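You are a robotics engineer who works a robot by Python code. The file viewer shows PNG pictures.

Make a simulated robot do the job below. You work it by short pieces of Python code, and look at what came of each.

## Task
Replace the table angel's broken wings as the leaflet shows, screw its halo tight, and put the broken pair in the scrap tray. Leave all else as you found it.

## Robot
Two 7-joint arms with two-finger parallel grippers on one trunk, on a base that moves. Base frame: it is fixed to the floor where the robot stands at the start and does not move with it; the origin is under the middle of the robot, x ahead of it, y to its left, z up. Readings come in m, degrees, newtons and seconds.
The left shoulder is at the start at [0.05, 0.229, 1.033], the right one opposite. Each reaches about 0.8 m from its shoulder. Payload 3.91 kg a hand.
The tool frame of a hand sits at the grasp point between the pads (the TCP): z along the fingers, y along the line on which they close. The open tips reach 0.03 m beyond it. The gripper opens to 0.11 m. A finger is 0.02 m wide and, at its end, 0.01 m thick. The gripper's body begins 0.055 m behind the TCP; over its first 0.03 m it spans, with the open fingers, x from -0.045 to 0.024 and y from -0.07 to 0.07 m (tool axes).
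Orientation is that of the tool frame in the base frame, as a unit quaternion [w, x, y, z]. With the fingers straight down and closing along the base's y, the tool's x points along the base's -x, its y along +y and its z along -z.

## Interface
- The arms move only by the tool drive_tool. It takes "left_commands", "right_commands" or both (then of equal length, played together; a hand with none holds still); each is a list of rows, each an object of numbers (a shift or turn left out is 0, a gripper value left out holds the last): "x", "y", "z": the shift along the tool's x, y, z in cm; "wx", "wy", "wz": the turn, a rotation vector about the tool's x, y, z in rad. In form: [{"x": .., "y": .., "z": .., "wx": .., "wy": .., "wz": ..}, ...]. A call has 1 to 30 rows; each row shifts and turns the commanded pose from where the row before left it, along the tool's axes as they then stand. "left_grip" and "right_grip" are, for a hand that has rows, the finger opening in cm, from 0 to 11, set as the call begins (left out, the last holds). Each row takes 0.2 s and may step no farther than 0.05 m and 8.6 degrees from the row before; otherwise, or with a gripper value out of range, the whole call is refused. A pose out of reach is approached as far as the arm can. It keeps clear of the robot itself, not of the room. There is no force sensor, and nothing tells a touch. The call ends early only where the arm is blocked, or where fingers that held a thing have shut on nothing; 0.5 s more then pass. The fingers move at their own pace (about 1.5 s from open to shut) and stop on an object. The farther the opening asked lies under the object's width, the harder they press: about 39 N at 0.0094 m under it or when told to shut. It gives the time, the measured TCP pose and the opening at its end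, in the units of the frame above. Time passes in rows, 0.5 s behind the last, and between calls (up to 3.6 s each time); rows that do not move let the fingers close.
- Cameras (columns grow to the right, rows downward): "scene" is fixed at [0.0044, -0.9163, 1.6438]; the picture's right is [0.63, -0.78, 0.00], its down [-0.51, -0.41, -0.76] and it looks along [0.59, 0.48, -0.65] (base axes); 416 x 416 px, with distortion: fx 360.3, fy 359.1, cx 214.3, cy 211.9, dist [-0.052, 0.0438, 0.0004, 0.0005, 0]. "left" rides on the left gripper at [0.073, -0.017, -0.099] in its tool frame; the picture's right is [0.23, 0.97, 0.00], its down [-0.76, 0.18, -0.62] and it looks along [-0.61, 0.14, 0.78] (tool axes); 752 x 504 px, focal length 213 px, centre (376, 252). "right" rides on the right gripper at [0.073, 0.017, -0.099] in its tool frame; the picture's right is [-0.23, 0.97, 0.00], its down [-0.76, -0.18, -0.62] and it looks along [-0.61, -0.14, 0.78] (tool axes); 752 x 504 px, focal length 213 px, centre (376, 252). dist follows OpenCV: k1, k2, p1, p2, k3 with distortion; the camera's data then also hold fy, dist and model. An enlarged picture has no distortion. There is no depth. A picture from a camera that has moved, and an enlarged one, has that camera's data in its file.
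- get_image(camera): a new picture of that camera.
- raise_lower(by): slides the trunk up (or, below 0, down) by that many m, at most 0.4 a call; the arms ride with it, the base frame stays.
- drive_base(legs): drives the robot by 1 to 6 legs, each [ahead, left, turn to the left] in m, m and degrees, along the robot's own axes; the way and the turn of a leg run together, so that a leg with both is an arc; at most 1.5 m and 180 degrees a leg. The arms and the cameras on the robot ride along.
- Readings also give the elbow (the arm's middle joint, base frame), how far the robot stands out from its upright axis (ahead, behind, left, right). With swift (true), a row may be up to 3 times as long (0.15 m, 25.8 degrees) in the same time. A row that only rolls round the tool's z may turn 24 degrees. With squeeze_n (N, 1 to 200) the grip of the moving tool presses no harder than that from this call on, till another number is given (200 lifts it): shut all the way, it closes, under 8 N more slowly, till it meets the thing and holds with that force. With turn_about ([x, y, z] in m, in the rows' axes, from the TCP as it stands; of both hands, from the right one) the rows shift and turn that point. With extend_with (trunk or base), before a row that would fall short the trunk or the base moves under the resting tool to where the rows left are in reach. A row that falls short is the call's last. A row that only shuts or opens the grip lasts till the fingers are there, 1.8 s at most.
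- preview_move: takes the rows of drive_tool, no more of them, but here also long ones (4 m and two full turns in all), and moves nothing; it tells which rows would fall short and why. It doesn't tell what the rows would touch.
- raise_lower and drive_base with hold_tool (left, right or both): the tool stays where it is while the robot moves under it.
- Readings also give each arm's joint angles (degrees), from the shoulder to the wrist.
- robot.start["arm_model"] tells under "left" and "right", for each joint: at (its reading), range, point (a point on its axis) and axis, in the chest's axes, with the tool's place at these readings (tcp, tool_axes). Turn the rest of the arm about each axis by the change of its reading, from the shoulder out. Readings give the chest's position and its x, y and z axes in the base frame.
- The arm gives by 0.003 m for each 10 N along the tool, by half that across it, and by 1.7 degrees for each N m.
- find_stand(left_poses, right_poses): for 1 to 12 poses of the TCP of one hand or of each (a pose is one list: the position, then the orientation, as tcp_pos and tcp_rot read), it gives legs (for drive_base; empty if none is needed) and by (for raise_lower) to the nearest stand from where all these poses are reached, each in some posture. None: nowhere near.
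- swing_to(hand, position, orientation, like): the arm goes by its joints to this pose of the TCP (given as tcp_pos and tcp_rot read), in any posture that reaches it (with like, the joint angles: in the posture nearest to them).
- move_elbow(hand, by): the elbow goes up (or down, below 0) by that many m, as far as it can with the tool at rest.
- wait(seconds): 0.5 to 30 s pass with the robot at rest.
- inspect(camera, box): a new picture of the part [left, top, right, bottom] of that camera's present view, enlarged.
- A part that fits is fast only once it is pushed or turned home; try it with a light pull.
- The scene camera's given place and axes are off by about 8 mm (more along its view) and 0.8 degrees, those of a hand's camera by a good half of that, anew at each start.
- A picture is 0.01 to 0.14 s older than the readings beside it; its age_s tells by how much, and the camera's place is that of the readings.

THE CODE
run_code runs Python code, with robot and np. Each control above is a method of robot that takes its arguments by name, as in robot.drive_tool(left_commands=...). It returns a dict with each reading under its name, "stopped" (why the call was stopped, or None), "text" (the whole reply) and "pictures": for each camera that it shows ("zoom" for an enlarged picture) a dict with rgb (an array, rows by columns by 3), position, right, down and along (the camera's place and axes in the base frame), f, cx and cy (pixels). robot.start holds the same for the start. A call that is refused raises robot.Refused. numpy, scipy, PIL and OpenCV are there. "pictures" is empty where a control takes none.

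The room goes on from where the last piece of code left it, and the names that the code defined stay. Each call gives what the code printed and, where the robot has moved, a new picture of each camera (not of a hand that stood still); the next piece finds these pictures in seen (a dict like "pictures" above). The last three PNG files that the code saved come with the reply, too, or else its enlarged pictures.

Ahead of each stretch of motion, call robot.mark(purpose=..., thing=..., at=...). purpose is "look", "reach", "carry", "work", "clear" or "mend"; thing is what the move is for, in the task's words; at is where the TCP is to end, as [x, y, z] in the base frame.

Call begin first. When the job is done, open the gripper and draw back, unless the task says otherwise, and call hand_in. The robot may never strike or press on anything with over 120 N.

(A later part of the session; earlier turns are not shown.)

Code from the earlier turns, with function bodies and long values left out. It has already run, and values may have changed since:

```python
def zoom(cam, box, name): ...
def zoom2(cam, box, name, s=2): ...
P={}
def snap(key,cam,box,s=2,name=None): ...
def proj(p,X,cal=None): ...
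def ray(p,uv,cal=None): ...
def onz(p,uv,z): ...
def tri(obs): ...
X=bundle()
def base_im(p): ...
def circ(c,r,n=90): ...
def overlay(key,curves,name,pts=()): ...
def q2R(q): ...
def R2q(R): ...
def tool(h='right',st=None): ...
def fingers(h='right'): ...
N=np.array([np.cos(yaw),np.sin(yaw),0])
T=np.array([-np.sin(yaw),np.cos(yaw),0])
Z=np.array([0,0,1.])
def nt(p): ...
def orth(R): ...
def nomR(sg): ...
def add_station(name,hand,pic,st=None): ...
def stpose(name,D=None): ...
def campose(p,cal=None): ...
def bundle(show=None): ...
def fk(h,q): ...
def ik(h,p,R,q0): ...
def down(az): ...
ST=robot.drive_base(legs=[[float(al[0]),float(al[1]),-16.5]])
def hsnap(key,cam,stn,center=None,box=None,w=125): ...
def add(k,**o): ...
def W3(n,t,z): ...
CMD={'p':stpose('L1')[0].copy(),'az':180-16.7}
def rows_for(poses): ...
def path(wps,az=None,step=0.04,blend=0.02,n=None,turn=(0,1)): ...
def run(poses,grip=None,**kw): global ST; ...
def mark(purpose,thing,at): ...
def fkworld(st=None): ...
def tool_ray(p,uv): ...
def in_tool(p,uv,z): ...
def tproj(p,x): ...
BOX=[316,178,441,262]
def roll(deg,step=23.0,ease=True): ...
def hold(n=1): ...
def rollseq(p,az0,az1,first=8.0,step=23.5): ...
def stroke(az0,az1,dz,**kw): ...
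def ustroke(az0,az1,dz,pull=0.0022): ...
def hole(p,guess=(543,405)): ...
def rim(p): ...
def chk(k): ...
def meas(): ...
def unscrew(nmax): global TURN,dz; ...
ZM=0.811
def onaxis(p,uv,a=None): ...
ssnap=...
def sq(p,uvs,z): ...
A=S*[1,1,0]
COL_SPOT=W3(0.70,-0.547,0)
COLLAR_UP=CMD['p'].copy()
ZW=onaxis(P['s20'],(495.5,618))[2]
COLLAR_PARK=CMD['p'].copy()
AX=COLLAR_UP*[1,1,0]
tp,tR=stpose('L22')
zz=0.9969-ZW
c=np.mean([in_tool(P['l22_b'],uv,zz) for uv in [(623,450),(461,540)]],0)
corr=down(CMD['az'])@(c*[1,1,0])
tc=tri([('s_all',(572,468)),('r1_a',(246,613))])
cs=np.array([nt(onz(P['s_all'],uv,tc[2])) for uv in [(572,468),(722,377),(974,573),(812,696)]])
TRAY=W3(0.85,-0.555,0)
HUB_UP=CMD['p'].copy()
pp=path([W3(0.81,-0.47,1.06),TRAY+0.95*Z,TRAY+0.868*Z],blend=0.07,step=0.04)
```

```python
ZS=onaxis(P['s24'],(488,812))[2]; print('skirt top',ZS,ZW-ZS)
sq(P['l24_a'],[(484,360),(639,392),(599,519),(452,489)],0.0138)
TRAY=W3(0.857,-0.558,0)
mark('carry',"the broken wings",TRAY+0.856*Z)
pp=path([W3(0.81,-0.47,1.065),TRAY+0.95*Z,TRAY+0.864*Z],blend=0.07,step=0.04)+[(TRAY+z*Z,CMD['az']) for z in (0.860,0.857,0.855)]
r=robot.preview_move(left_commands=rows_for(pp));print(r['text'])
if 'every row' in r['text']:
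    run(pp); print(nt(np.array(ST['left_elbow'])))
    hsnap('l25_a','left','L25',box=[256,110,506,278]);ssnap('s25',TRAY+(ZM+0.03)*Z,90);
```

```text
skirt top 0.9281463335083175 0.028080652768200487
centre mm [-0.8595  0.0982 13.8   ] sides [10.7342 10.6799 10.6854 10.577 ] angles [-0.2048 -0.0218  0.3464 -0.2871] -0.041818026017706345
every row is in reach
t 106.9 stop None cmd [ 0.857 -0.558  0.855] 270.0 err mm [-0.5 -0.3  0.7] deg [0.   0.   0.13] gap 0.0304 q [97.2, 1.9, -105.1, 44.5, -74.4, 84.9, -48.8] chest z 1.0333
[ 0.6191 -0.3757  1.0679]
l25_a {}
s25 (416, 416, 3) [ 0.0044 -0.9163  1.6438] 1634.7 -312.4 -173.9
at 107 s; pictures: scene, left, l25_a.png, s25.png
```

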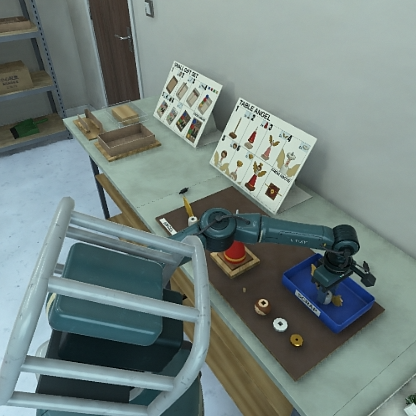

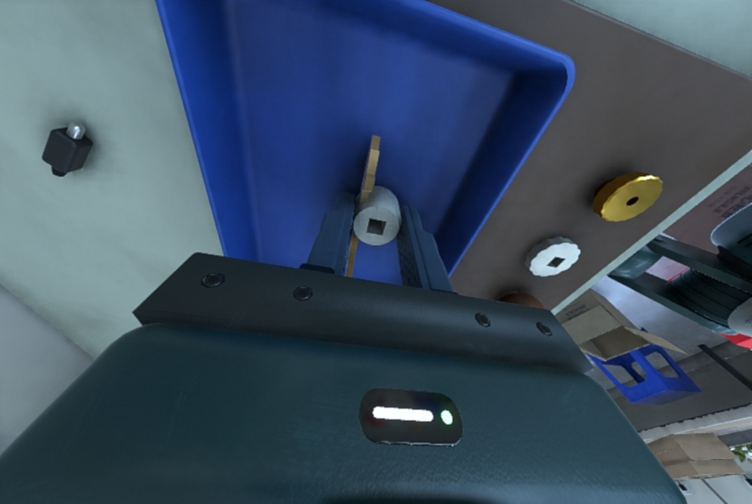

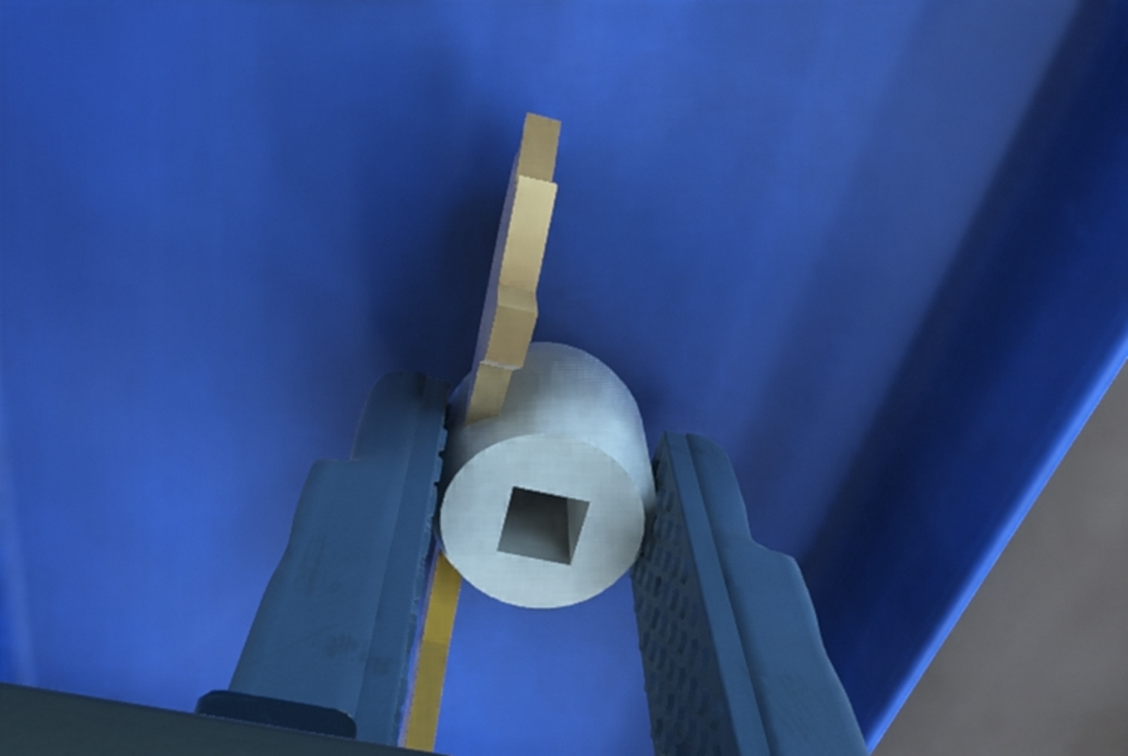

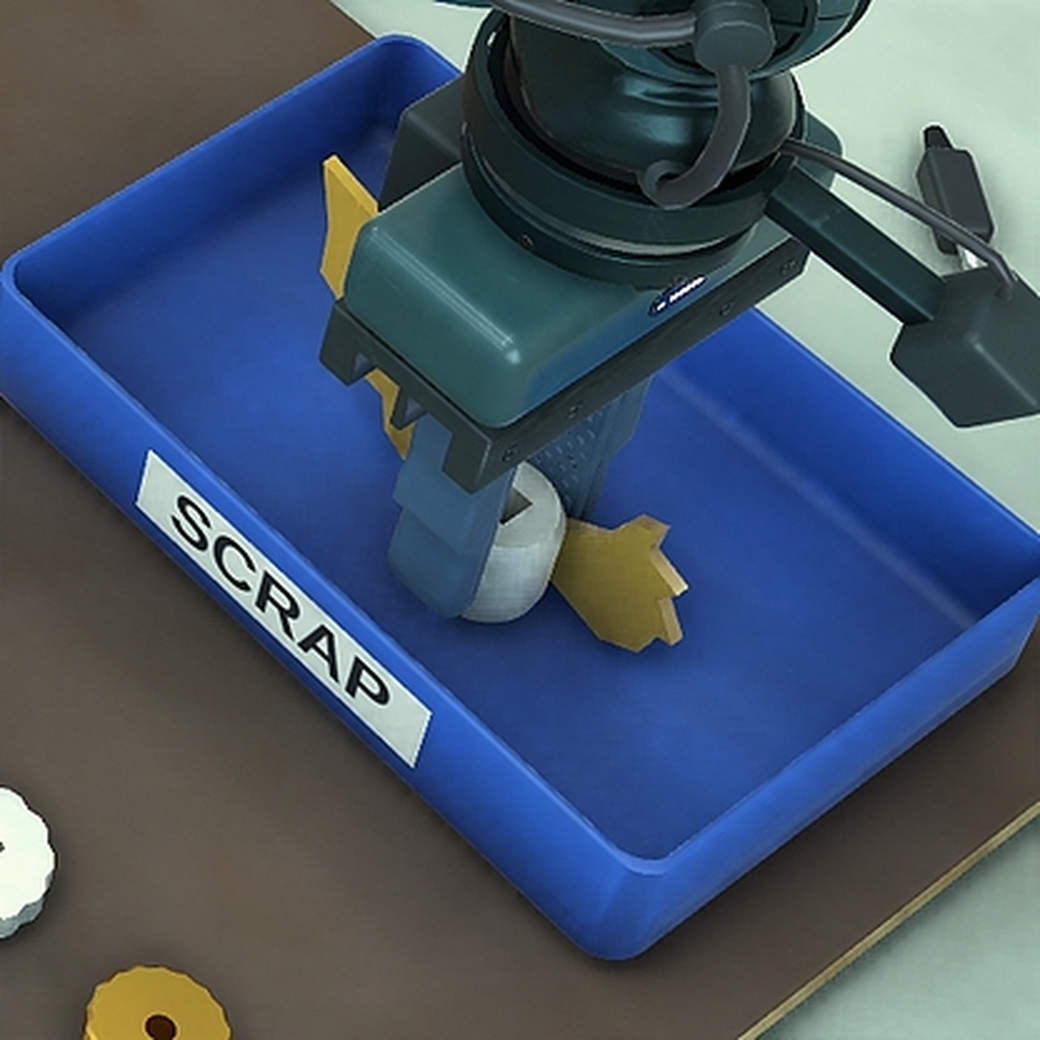

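```python
NW=np.mean([X[k] for k in ['h_nl','h_fl','h_fr','h_nr']],0); print(nt(NW))
NWc=NW*[1,1,0]-W3(0,0.0010,0)
mark('reach',"the new wings",NW+0.014*Z)
pp=path([CMD['p']+0.12*Z,W3(0.80,-0.42,1.08),W3(0.735,-0.19,1.08),NWc+1.0*Z,NWc+0.884*Z],blend=0.06,step=0.046)
r=robot.preview_move(left_commands=rows_for(pp));print(len(pp),r['text'])
if 'every row' in r['text']:
    run(hold()+pp,grip=5.0)
    hsnap('l26_b','left','L26',box=[316,150,441,234]);ssnap('s26',NW+0.01*Z);ssnap('s26b',TRAY+(ZM+0.03)*Z,90);
```

```text
[ 0.7209 -0.0844  0.8393]
24 every row is in reach
t 112.7 stop None cmd [ 0.7209 -0.0854  0.884 ] 270.0 err mm [ 0.4  1.3 -0.2] deg [0.   0.   0.13] gap 0.0504 q [113.3, 71.3, -113.9, 77.7, -82.6, 89.8, -84.9] chest z 1.0343
l26_b {'h_nl': [589, 551], 'h_fl': [464, 525], 'h_fr': [492, 407], 'h_nr': [621, 435]}
s26 (416, 416, 3) [ 0.0044 -0.9163  1.6438] 2486.3 355.2 172.5
s26b (416, 416, 3) [ 0.0044 -0.9163  1.6438] 1634.7 -312.4 -173.9
at 113 s; pictures: scene, left, l26_b.png, s26.png, s26b.png
```

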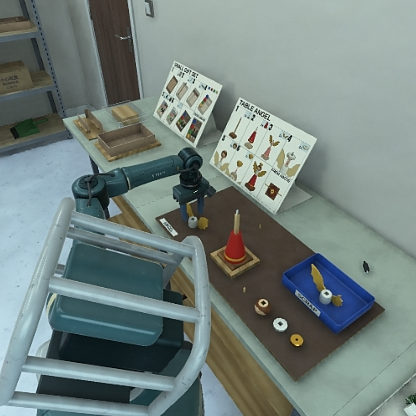

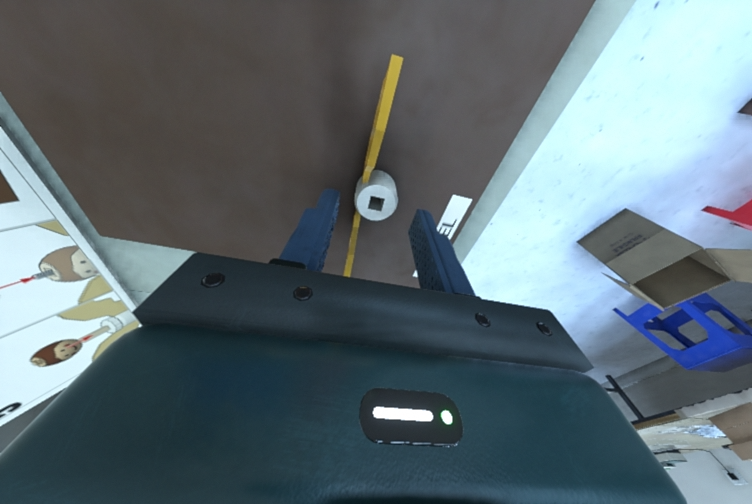

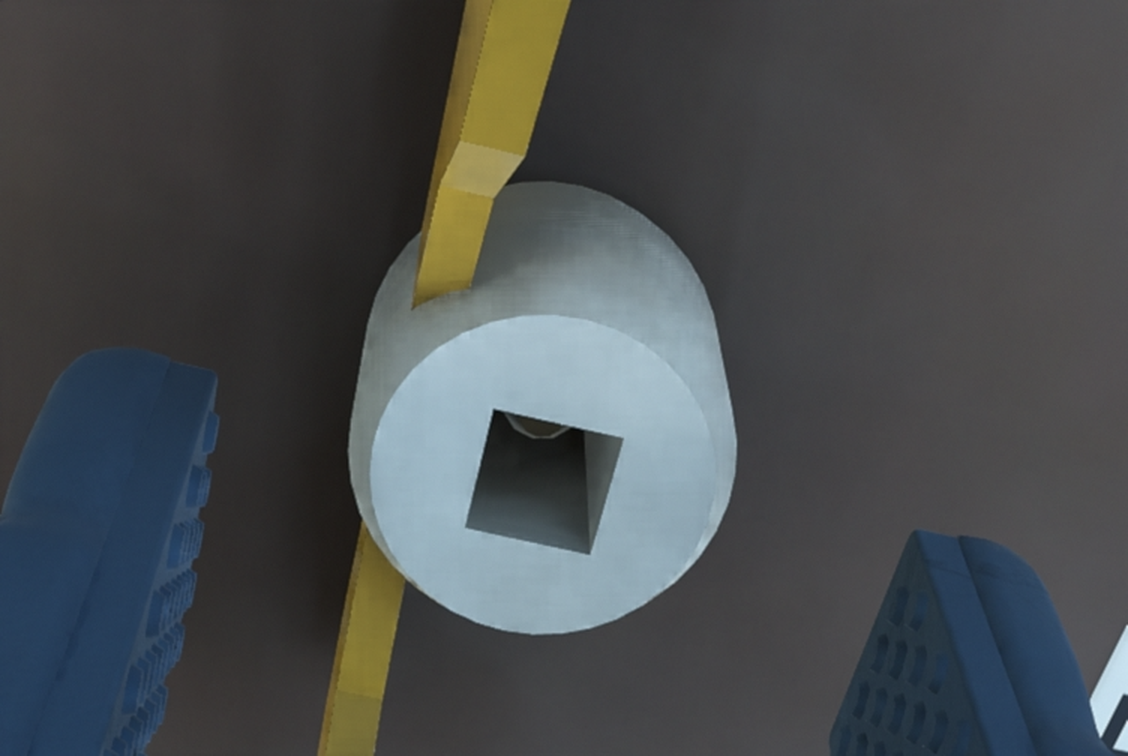

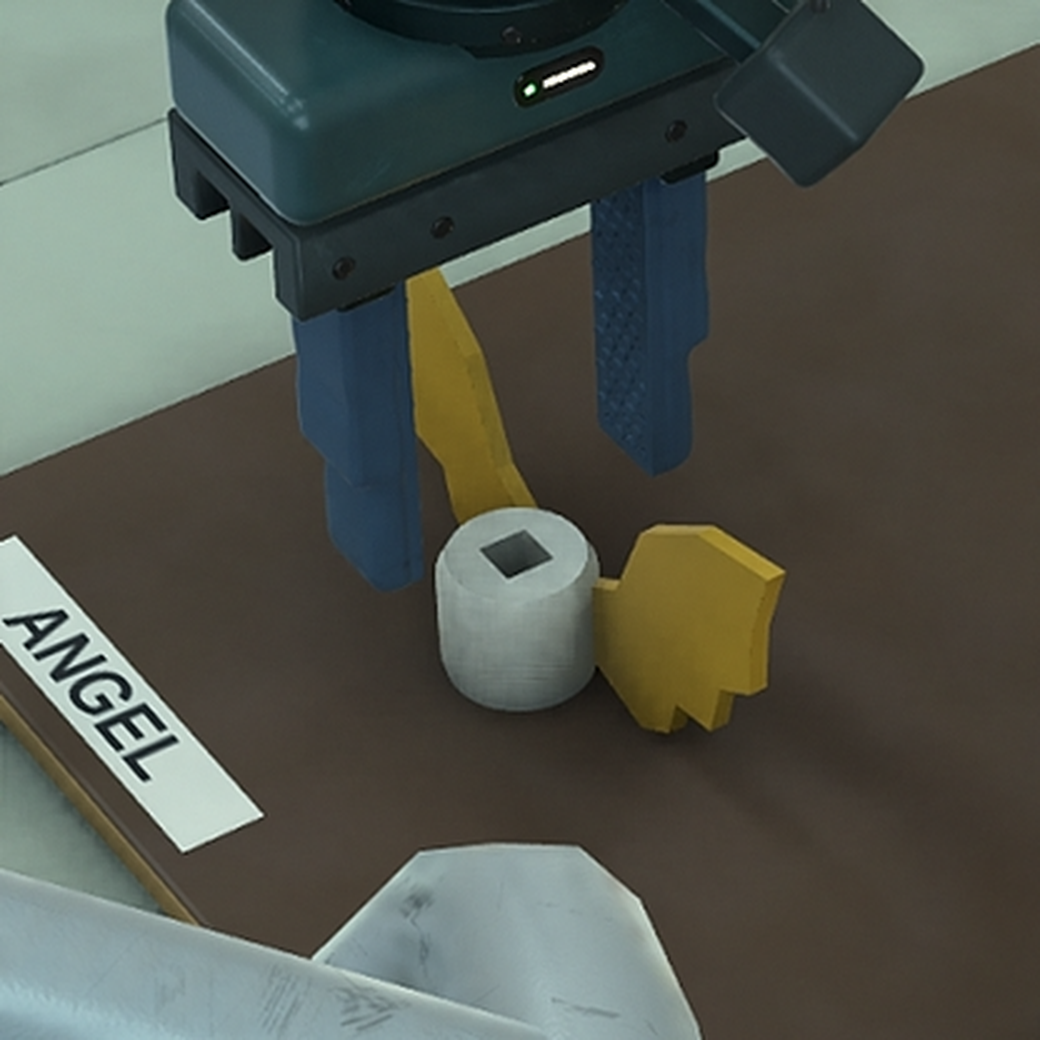

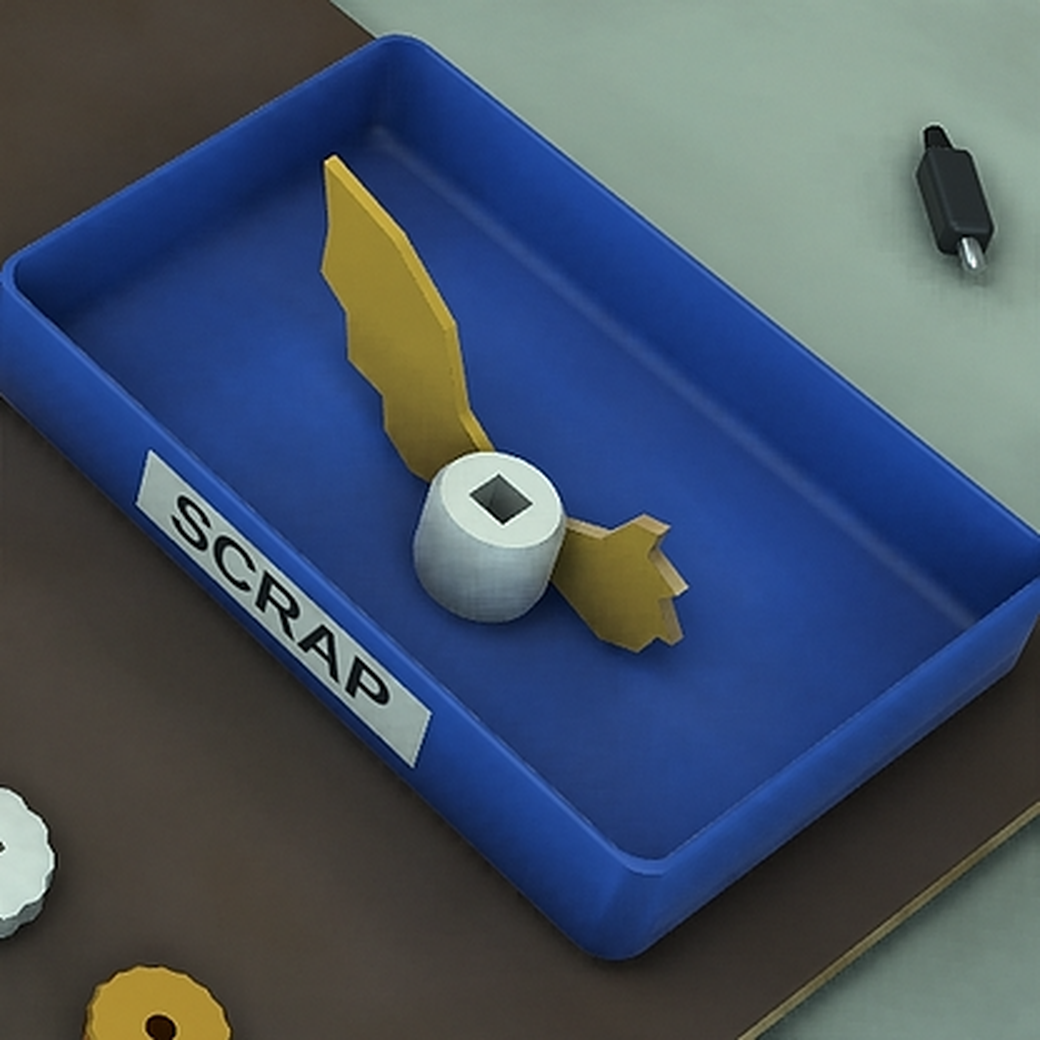

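```python
c=sq(P['l26_b'],[(493,408),(624,437),(591,555),(465,527)],0.884-NW[2])
corr=down(CMD['az'])@((c-[-0.0004,0.0001,0])*[1,1,0]); print(nt(corr)*1000)
run(path([CMD['p']*[1,1,0]+corr+(NW[2]+0.0138)*Z],step=0.009))
run(hold(2),grip=0.0)
hsnap('l27_a','left','L27',box=BOX);
```

```text
centre mm [-0.1847  0.0912 44.7299] sides [10.7322 10.7955 10.7684 10.6736] angles [-0.2913 -0.394   0.3576 -0.2048] -0.13312573409592865
[ 0.0088 -0.2153  0.    ]
t 114.1 stop None cmd [ 0.7209 -0.0856  0.8531] 270.0 err mm [-0.5  0.3 -0.6] deg [0.07 0.09 0.13] gap 0.0504 q [109.6, 71.7, -114.5, 78.3, -82.9, 85.5, -84.8] chest z 1.0343
t 115.1 stop None cmd [ 0.7209 -0.0856  0.8531] 270.0 err mm [0.3 1.6 0.7] deg [0.07 0.09 0.13] gap 0.0305 q [109.7, 71.7, -114.4, 78.2, -82.9, 85.7, -84.8] chest z 1.0343
l27_a {'h_nl': [593, 504], 'h_fl': [446, 476], 'h_fr': [478, 347], 'h_nr': [631, 377]}
at 115 s; pictures: scene, left, l27_a.png
```

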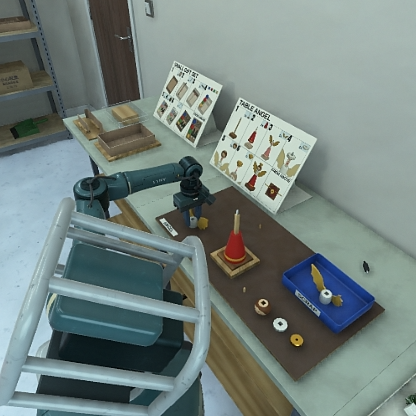

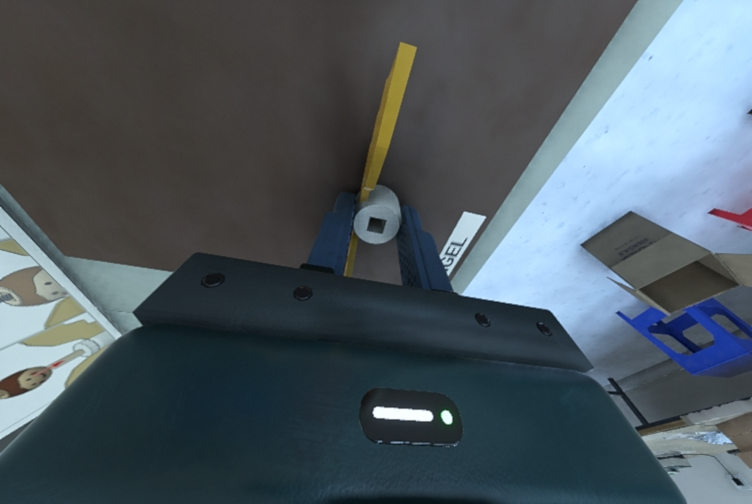

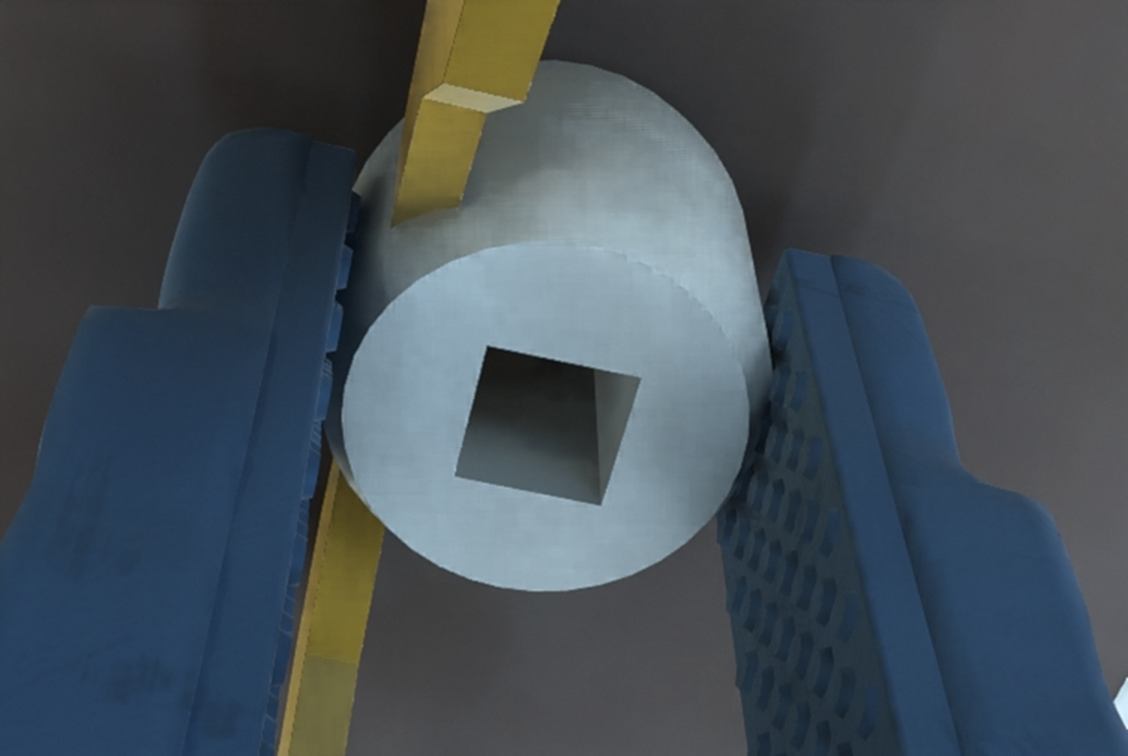

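```python
mark('carry',"the new wings",A+0.971*Z)
tgt=HUB_UP+0.0003*T
pp=path([CMD['p']+0.09*Z,W3(0.73,-0.15,1.078),tgt+0.02*T+0.006*Z,tgt],blend=0.05,step=0.036)
run(pp)
hsnap('l28_a','left','L28',box=BOX);hsnap('l28_b','left','L28',box=[316,120,441,204]);snap('s28','scene',[208,186,268,246],2.5);
```

```text
t 118.5 stop None cmd [ 0.741  -0.2955  1.07  ] 270.0 err mm [-0.8 -0.7 -0.5] deg [ 0.18 -0.14  0.13] gap 0.0305 q [128.5, 46.6, -106.9, 80.3, -66.4, 105.9, -56.7] chest z 1.0347
l28_a {'nl_t': [748, 75], 'nl_b': [743, 46], 'halo0': [522, 228], 'eyeL': [705, 183], 'eyeR': [746, 51], 'lab_fr': [683, 659], 'lab_nr': [755, 672], 'h_nl': [419, 739], 'h_fl': [374, 730], 'h_fr': [382, 696], 'h_nr': [428, 704], 'wr_n': [418, 557], 'wr_f': [397, 552], 'owl_n': [295, 717], 'owl_f': [261, 711], 'hd_fr': [488, 65], 'hd_nr': [607, 90], 'hd_nl': [577, 198], 'stud': [533, 184]}
l28_b {'nl_t': [748, 597], 'fl_t': [156, 458], 'nl_b': [743, 568], 'halo0': [522, 750], 'eyeL': [705, 705], 'eyeR': [746, 573], 'hd_fr': [488, 587], 'hd_nr': [607, 612], 'hd_nl': [577, 720], 'stud': [533, 706]}
s28 (416, 416, 3) [ 0.0044 -0.9163  1.6438] 2486.3 44.1 179.4
at 119 s; pictures: scene, left, l28_a.png, l28_b.png, s28.png
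```

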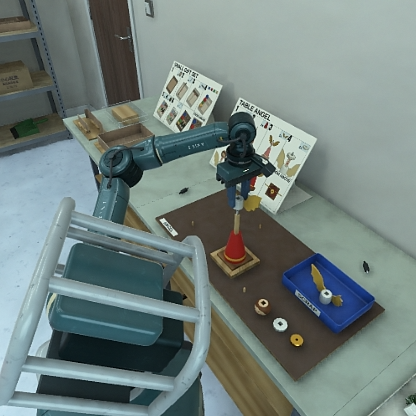

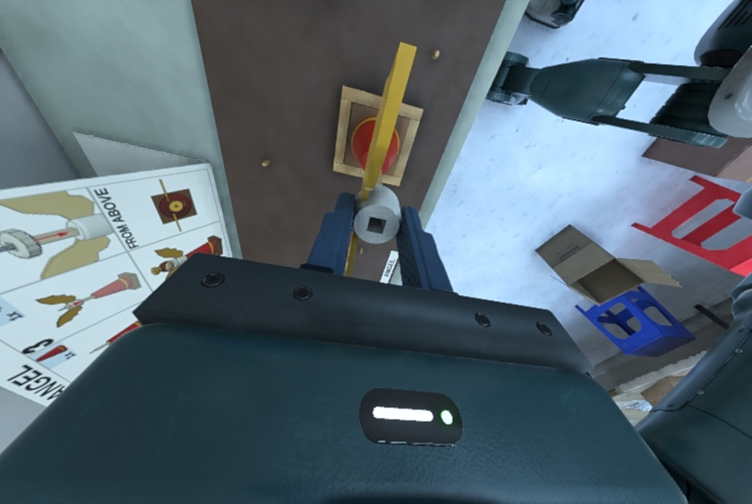

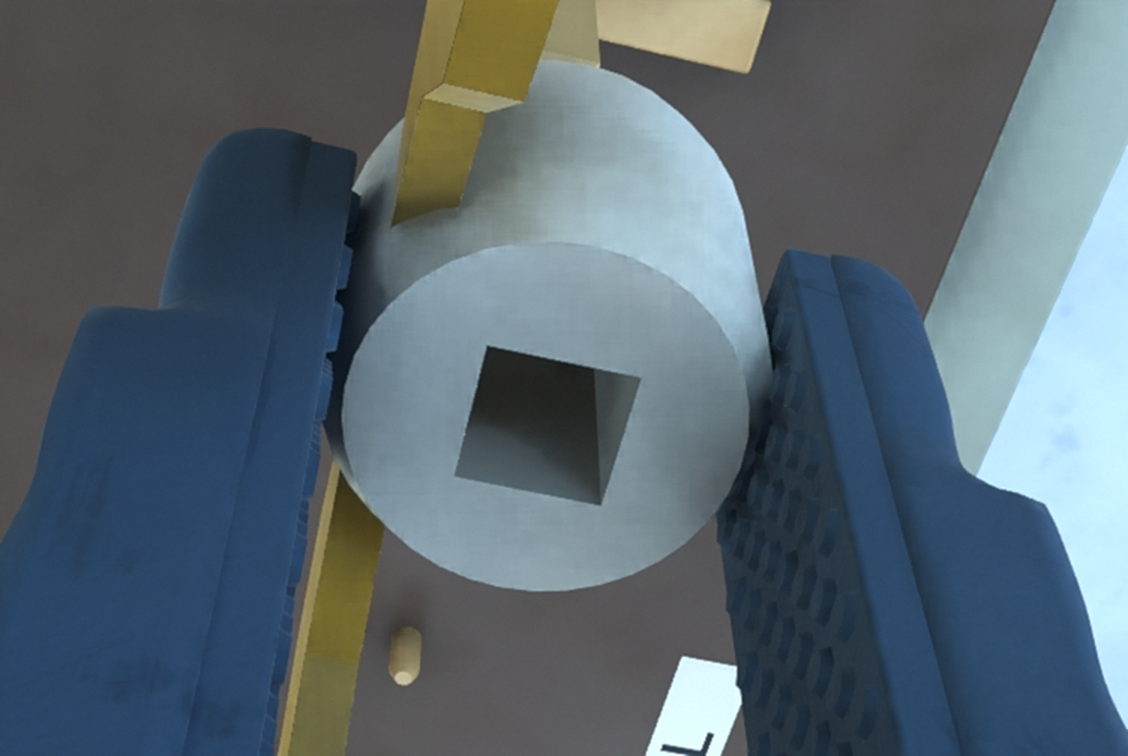

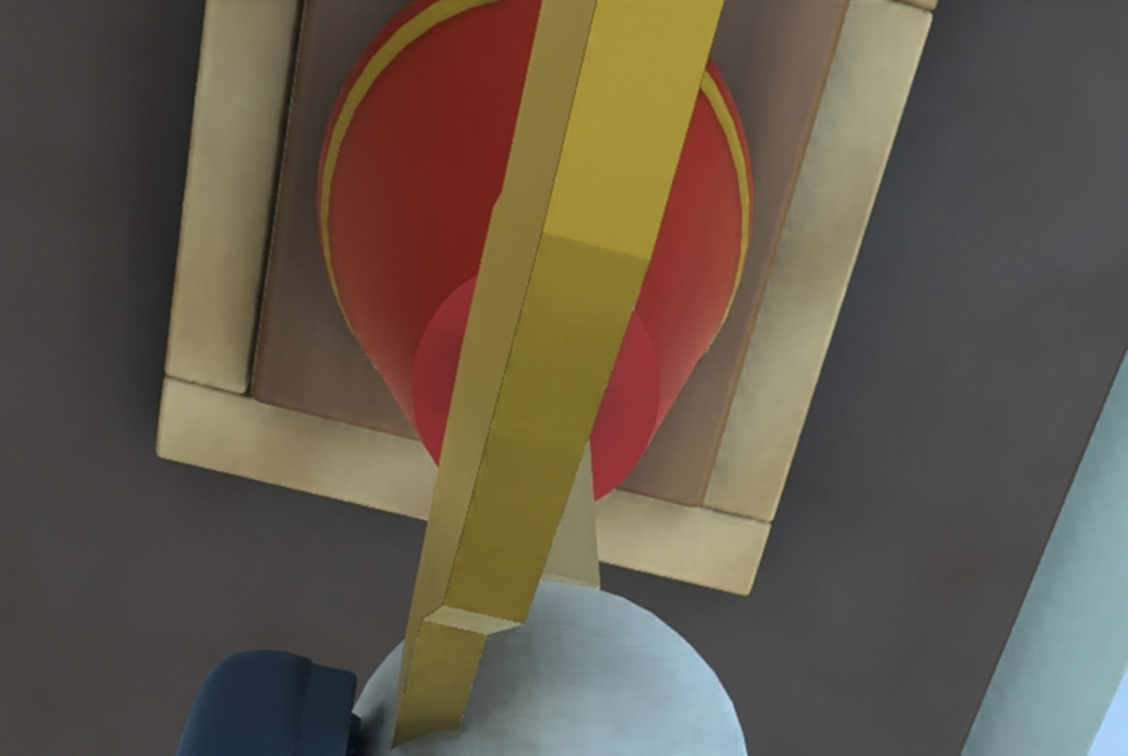

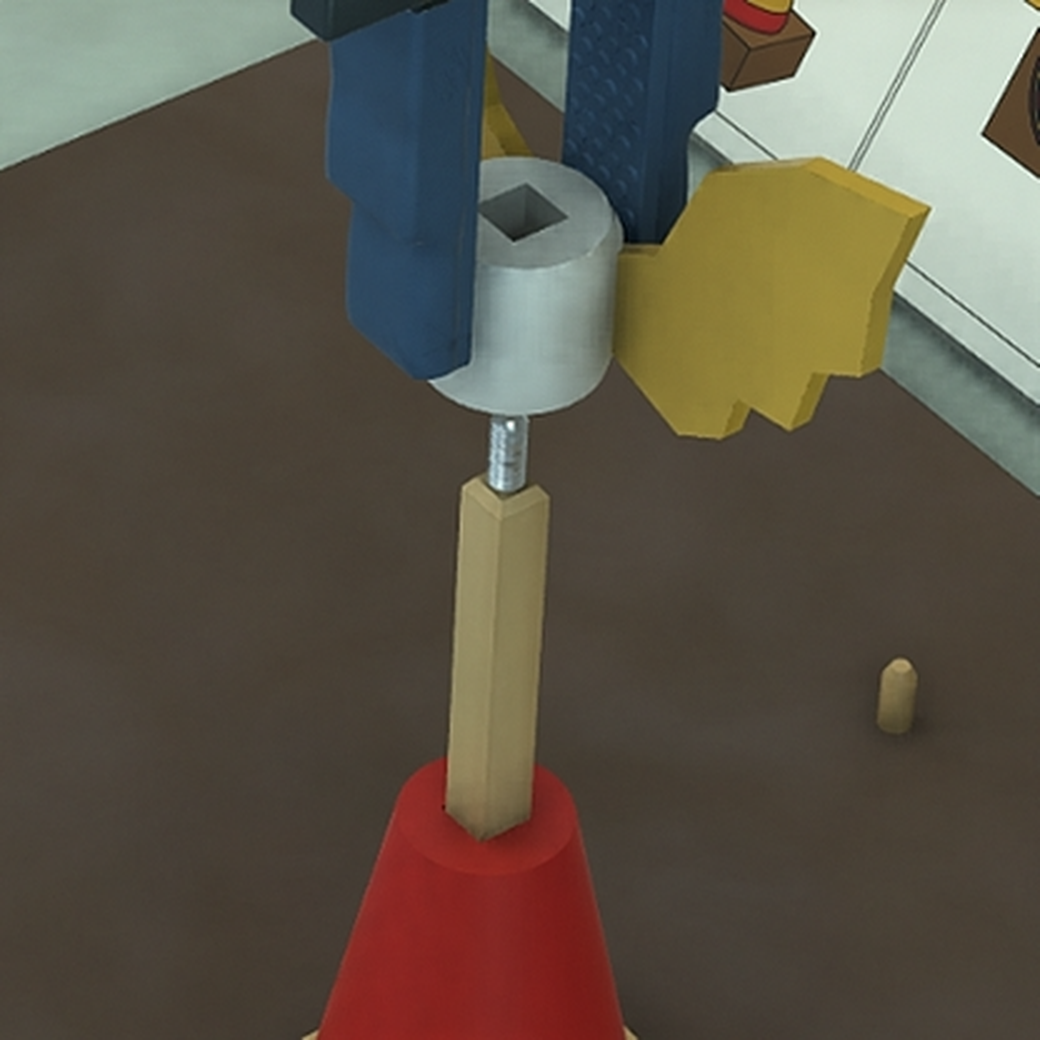

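```python
print('axis in scene',proj(P['s28'],A+1.0555*Z))
def zerr(): return ST['left_tcp_pos'][2]-CMD['p'][2]
p0=CMD['p'].copy()
ok=run([(p0-d*Z,CMD['az']) for d in (0.004,0.011,0.018,0.023,0.026,0.0285,0.031,0.034,0.038)])
if ok and zerr()<0.002:
    run(path([p0*[1,1,0]+0.9700*Z],step=0.011))
hsnap('l29_a','left','L29',box=BOX);snap('s29','scene',[208,190,268,250],2.5);
```

```text
axis in scene [520.5854 209.2906]
t 120.7 stop None cmd [ 0.741  -0.2955  1.032 ] 270.0 err mm [ 0.5  1.5 -1.3] deg [ 0.02 -0.16  0.13] gap 0.0305 q [126.4, 49.1, -109.3, 85.3, -67.6, 100.9, -55.4] chest z 1.0329
t 122.6 stop None cmd [ 0.741  -0.2955  0.97  ] 270.0 err mm [-0.9  0.7  0. ] deg [ 0.02 -0.16  0.13] gap 0.0305 q [120.9, 52.2, -110.5, 91.3, -71.6, 94.0, -53.4] chest z 1.0329
l29_a {'nl_t': [806, 339], 'fl_t': [42, 175], 'nl_b': [797, 292], 'eyeR': [898, 720]}
s29 (416, 416, 3) [ 0.0044 -0.9163  1.6438] 2486.3 44.1 151.6
at 123 s; pictures: scene, left, l29_a.png, s29.png
```

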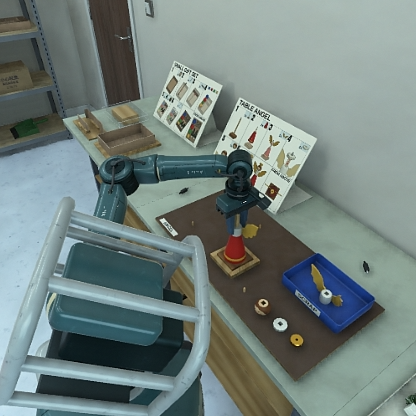

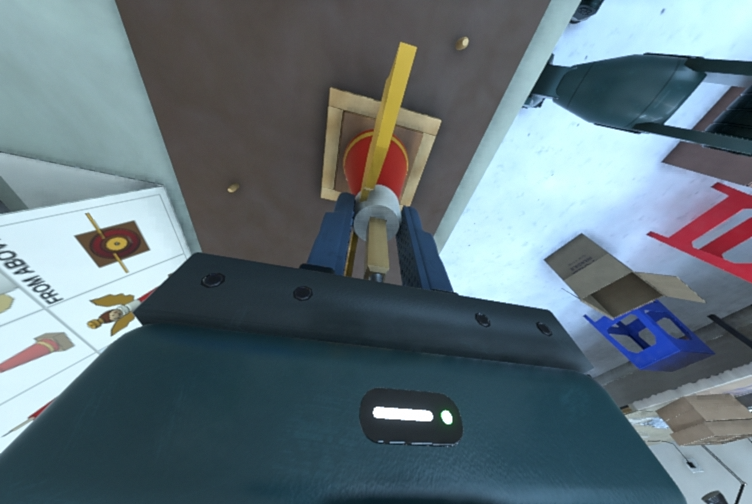

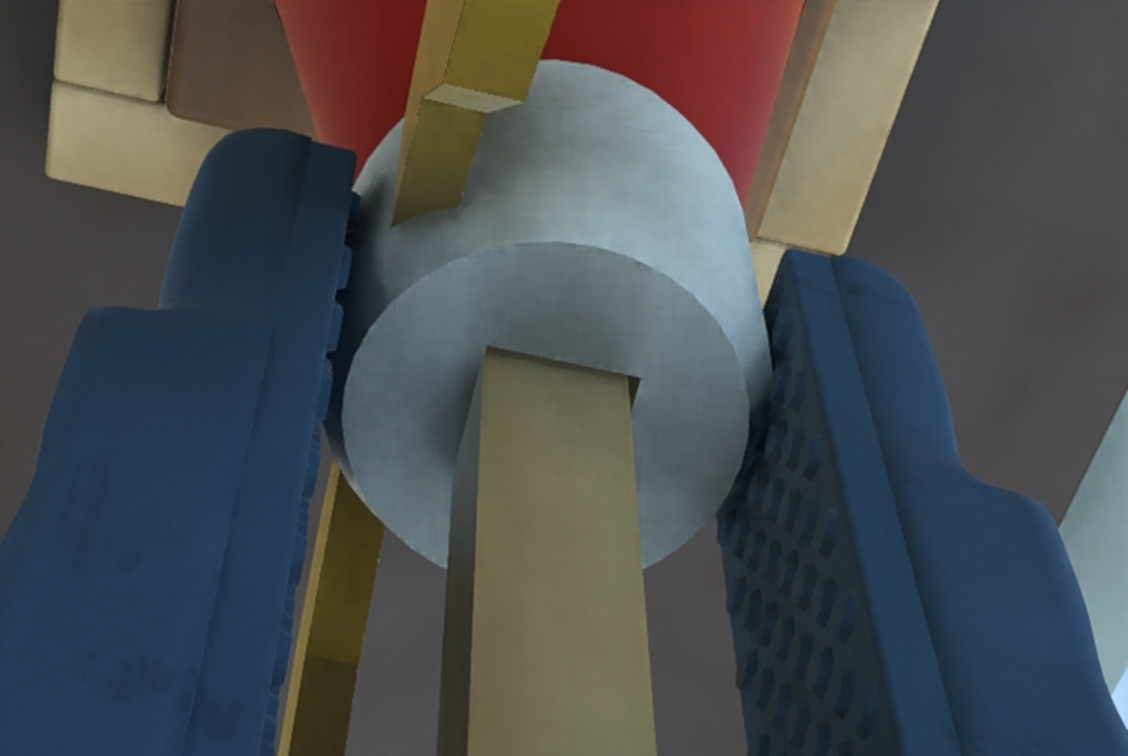

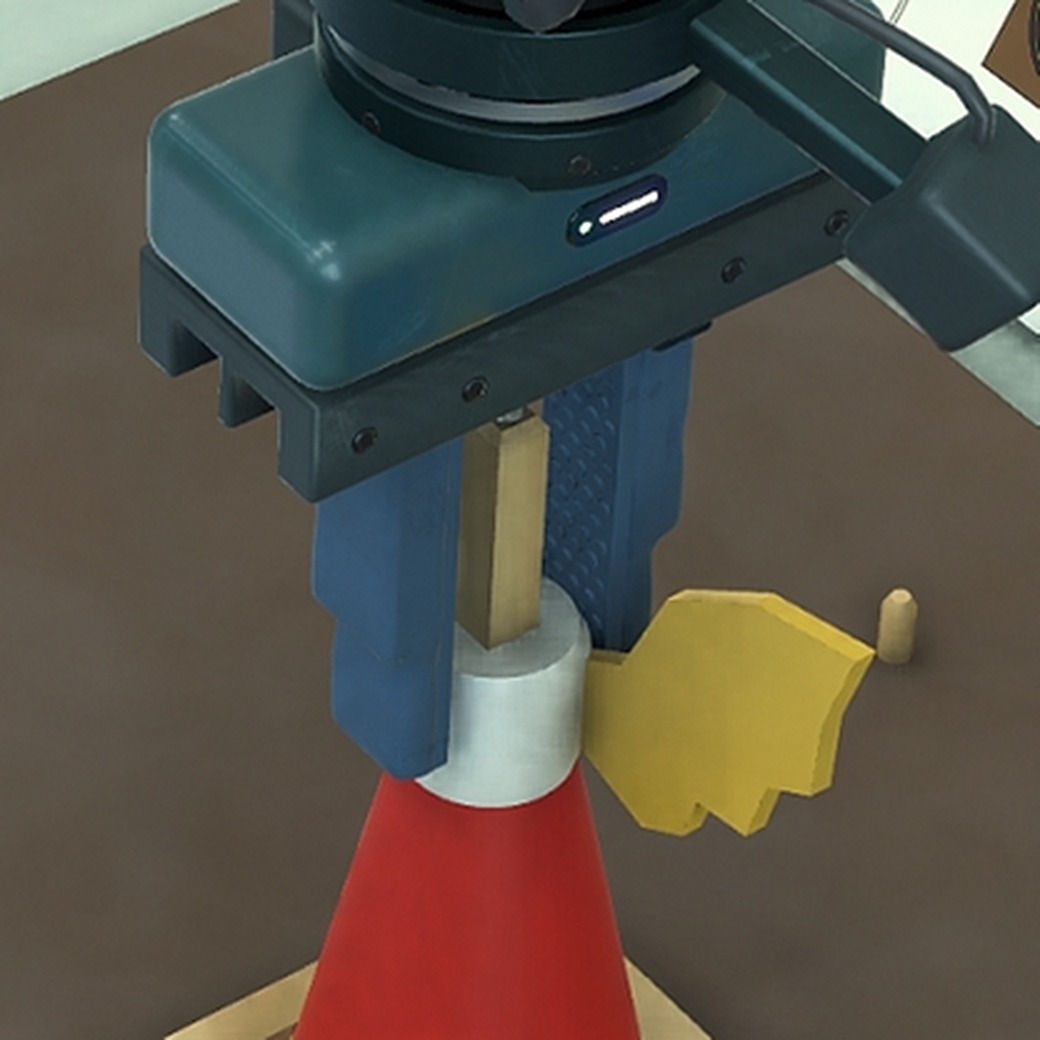

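```python
mark('reach',"the angel's collar",COLLAR_PARK)
g=COLLAR_PARK+0.0005*Z
pp=path([CMD['p']*[1,1,0]+1.066*Z,W3(0.715,-0.45,1.06),g+0.09*Z,g+0.008*Z],blend=0.06,step=0.04)+[(g+0.003*Z,CMD['az']),(g,CMD['az'])]
if run(hold()+pp,grip=5.2): run(hold(2),grip=0.0)
hsnap('l30_a','left','L30',box=BOX);snap('s30','scene',[208,190,268,250],2.5);
```

```text
t 127.5 stop None cmd [ 0.7    -0.547   0.8464] 270.0 err mm [-0.4 -0.4 -1.1] deg [ 0.02 -0.16  0.13] gap 0.0523 q [110.6, 19.0, -114.8, 97.8, -72.2, 70.6, -18.2] chest z 1.0316
t 128.5 stop None cmd [ 0.7    -0.547   0.8464] 270.0 err mm [-0.6 -0.5 -0.7] deg [ 0.02 -0.16  0.13] gap 0.036 q [110.6, 19.0, -114.8, 97.8, -72.2, 70.6, -18.2] chest z 1.0318
l30_a {}
s30 (416, 416, 3) [ 0.0044 -0.9163  1.6438] 2486.3 44.1 151.6
at 129 s; pictures: scene, left, l30_a.png, s30.png
```

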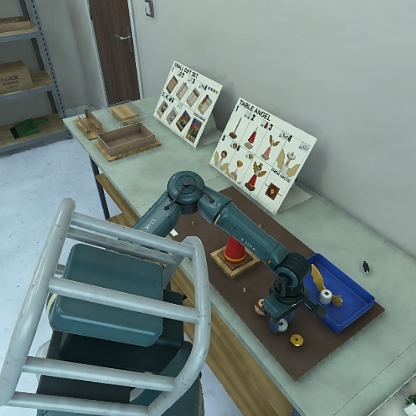

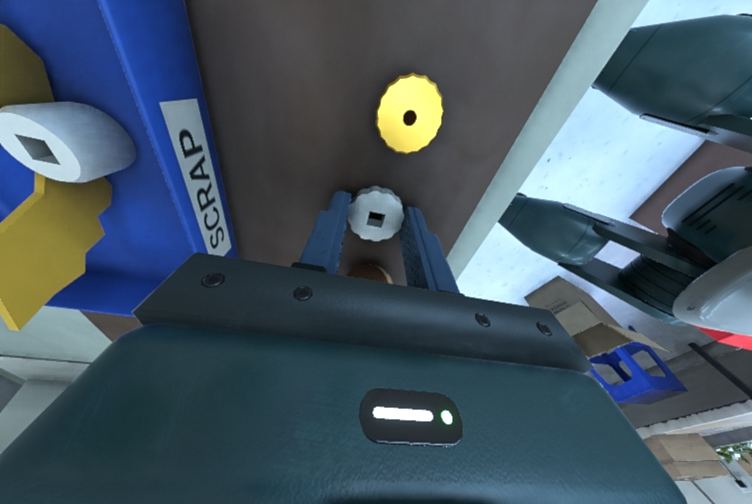

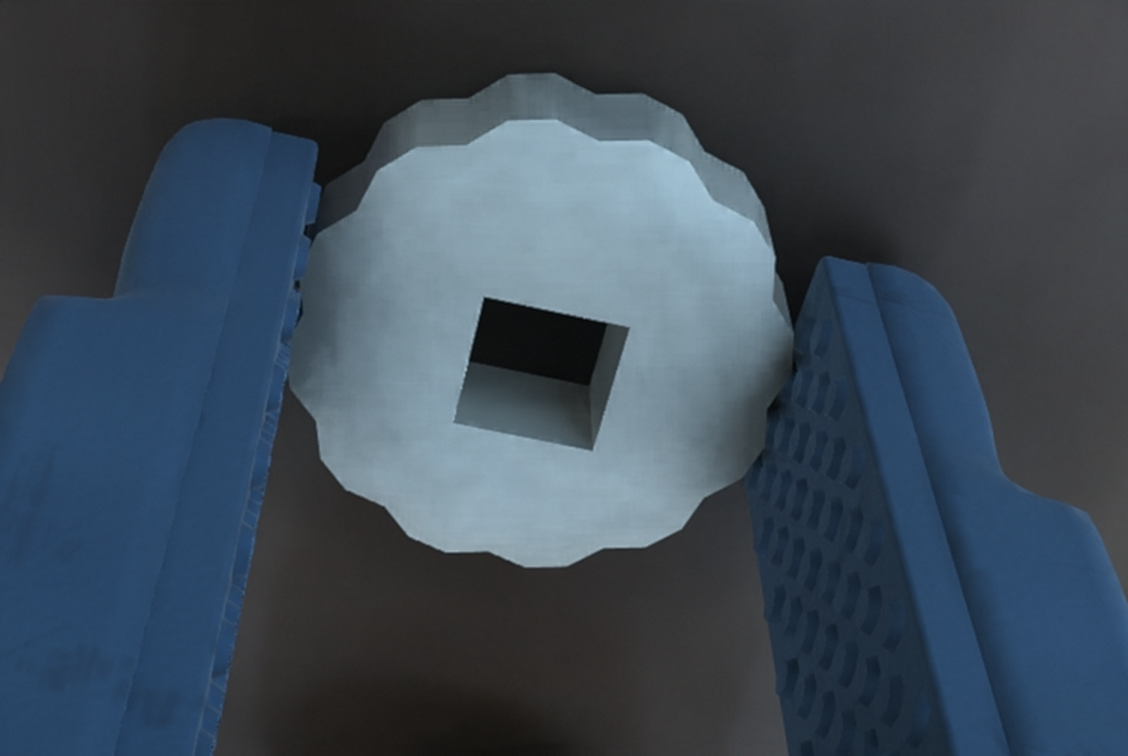

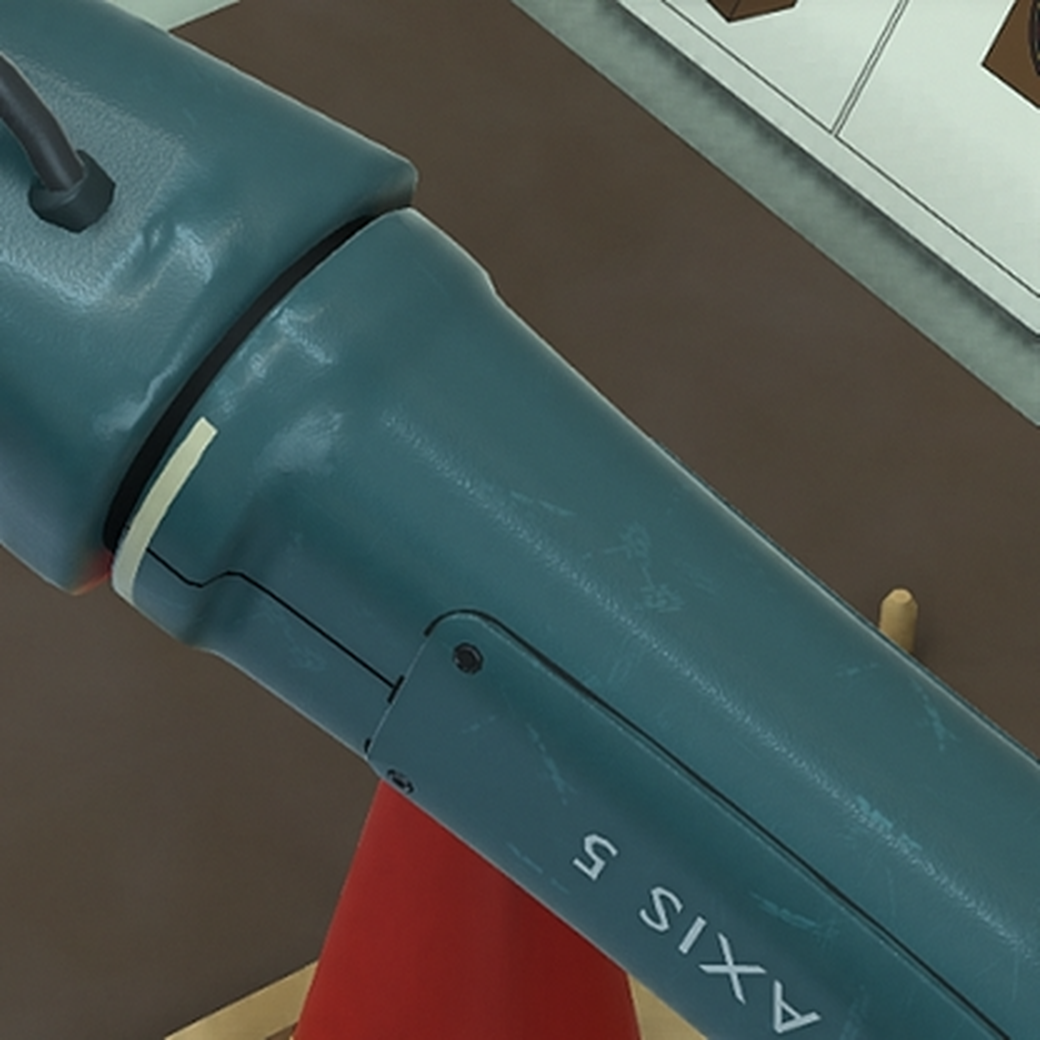

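```python
c=sq(P['l30_a'],[(484,296),(630,327),(593,451),(453,422)],0.0232)
mark('carry',"the angel's collar",A+0.9915*Z)
tgt=COLLAR_UP-0.0015*T
run(path([CMD['p']+0.11*Z,W3(0.72,-0.445,1.07),tgt-0.02*T+0.012*Z,tgt],blend=0.06,step=0.036))
hsnap('l31_a','left','L31',box=BOX);hsnap('l31_b','left','L31',box=[316,130,441,214]);snap('s31','scene',[208,190,268,250],2.5);print('axis in scene',proj(P['s31'],A+1.034*Z))
```

```text
centre mm [-1.1541 -0.0387 23.2   ] sides [10.6952 10.7275 10.7318 10.6629] angles [-0.1577 -0.2999  0.1868 -0.1048] -0.09386016667628994
t 132.1 stop None cmd [ 0.7404 -0.2967  1.0575] 270.0 err mm [ 0.9 -0.   0.5] deg [ 0.02 -0.16  0.04] gap 0.036 q [127.8, 47.5, -107.5, 82.2, -66.7, 104.2, -56.1] chest z 1.0328
l31_a {'nl_t': [757, 104], 'nl_b': [751, 73], 'halo0': [529, 301], 'eyeL': [719, 240], 'eyeR': [762, 105], 'lab_fr': [690, 693], 'lab_nr': [764, 706], 'h_fr': [384, 733], 'h_nr': [431, 741], 'wr_n': [420, 598], 'wr_f': [398, 593], 'hd_fr': [492, 125], 'hd_nr': [617, 151], 'hd_nl': [585, 262], 'stud': [540, 252]}
l31_b {'nl_t': [757, 536], 'fl_t': [151, 396], 'nl_b': [751, 505], 'halo0': [529, 733], 'eyeL': [719, 672], 'eyeR': [762, 537], 'hd_fr': [492, 557], 'hd_nr': [617, 583], 'hd_nl': [585, 694], 'stud': [540, 684]}
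s31 (416, 416, 3) [ 0.0044 -0.9163  1.6438] 2486.3 44.1 151.6
axis in scene [514.5806 248.7038]
at 132 s; pictures: scene, left, l31_a.png, l31_b.png, s31.png
```

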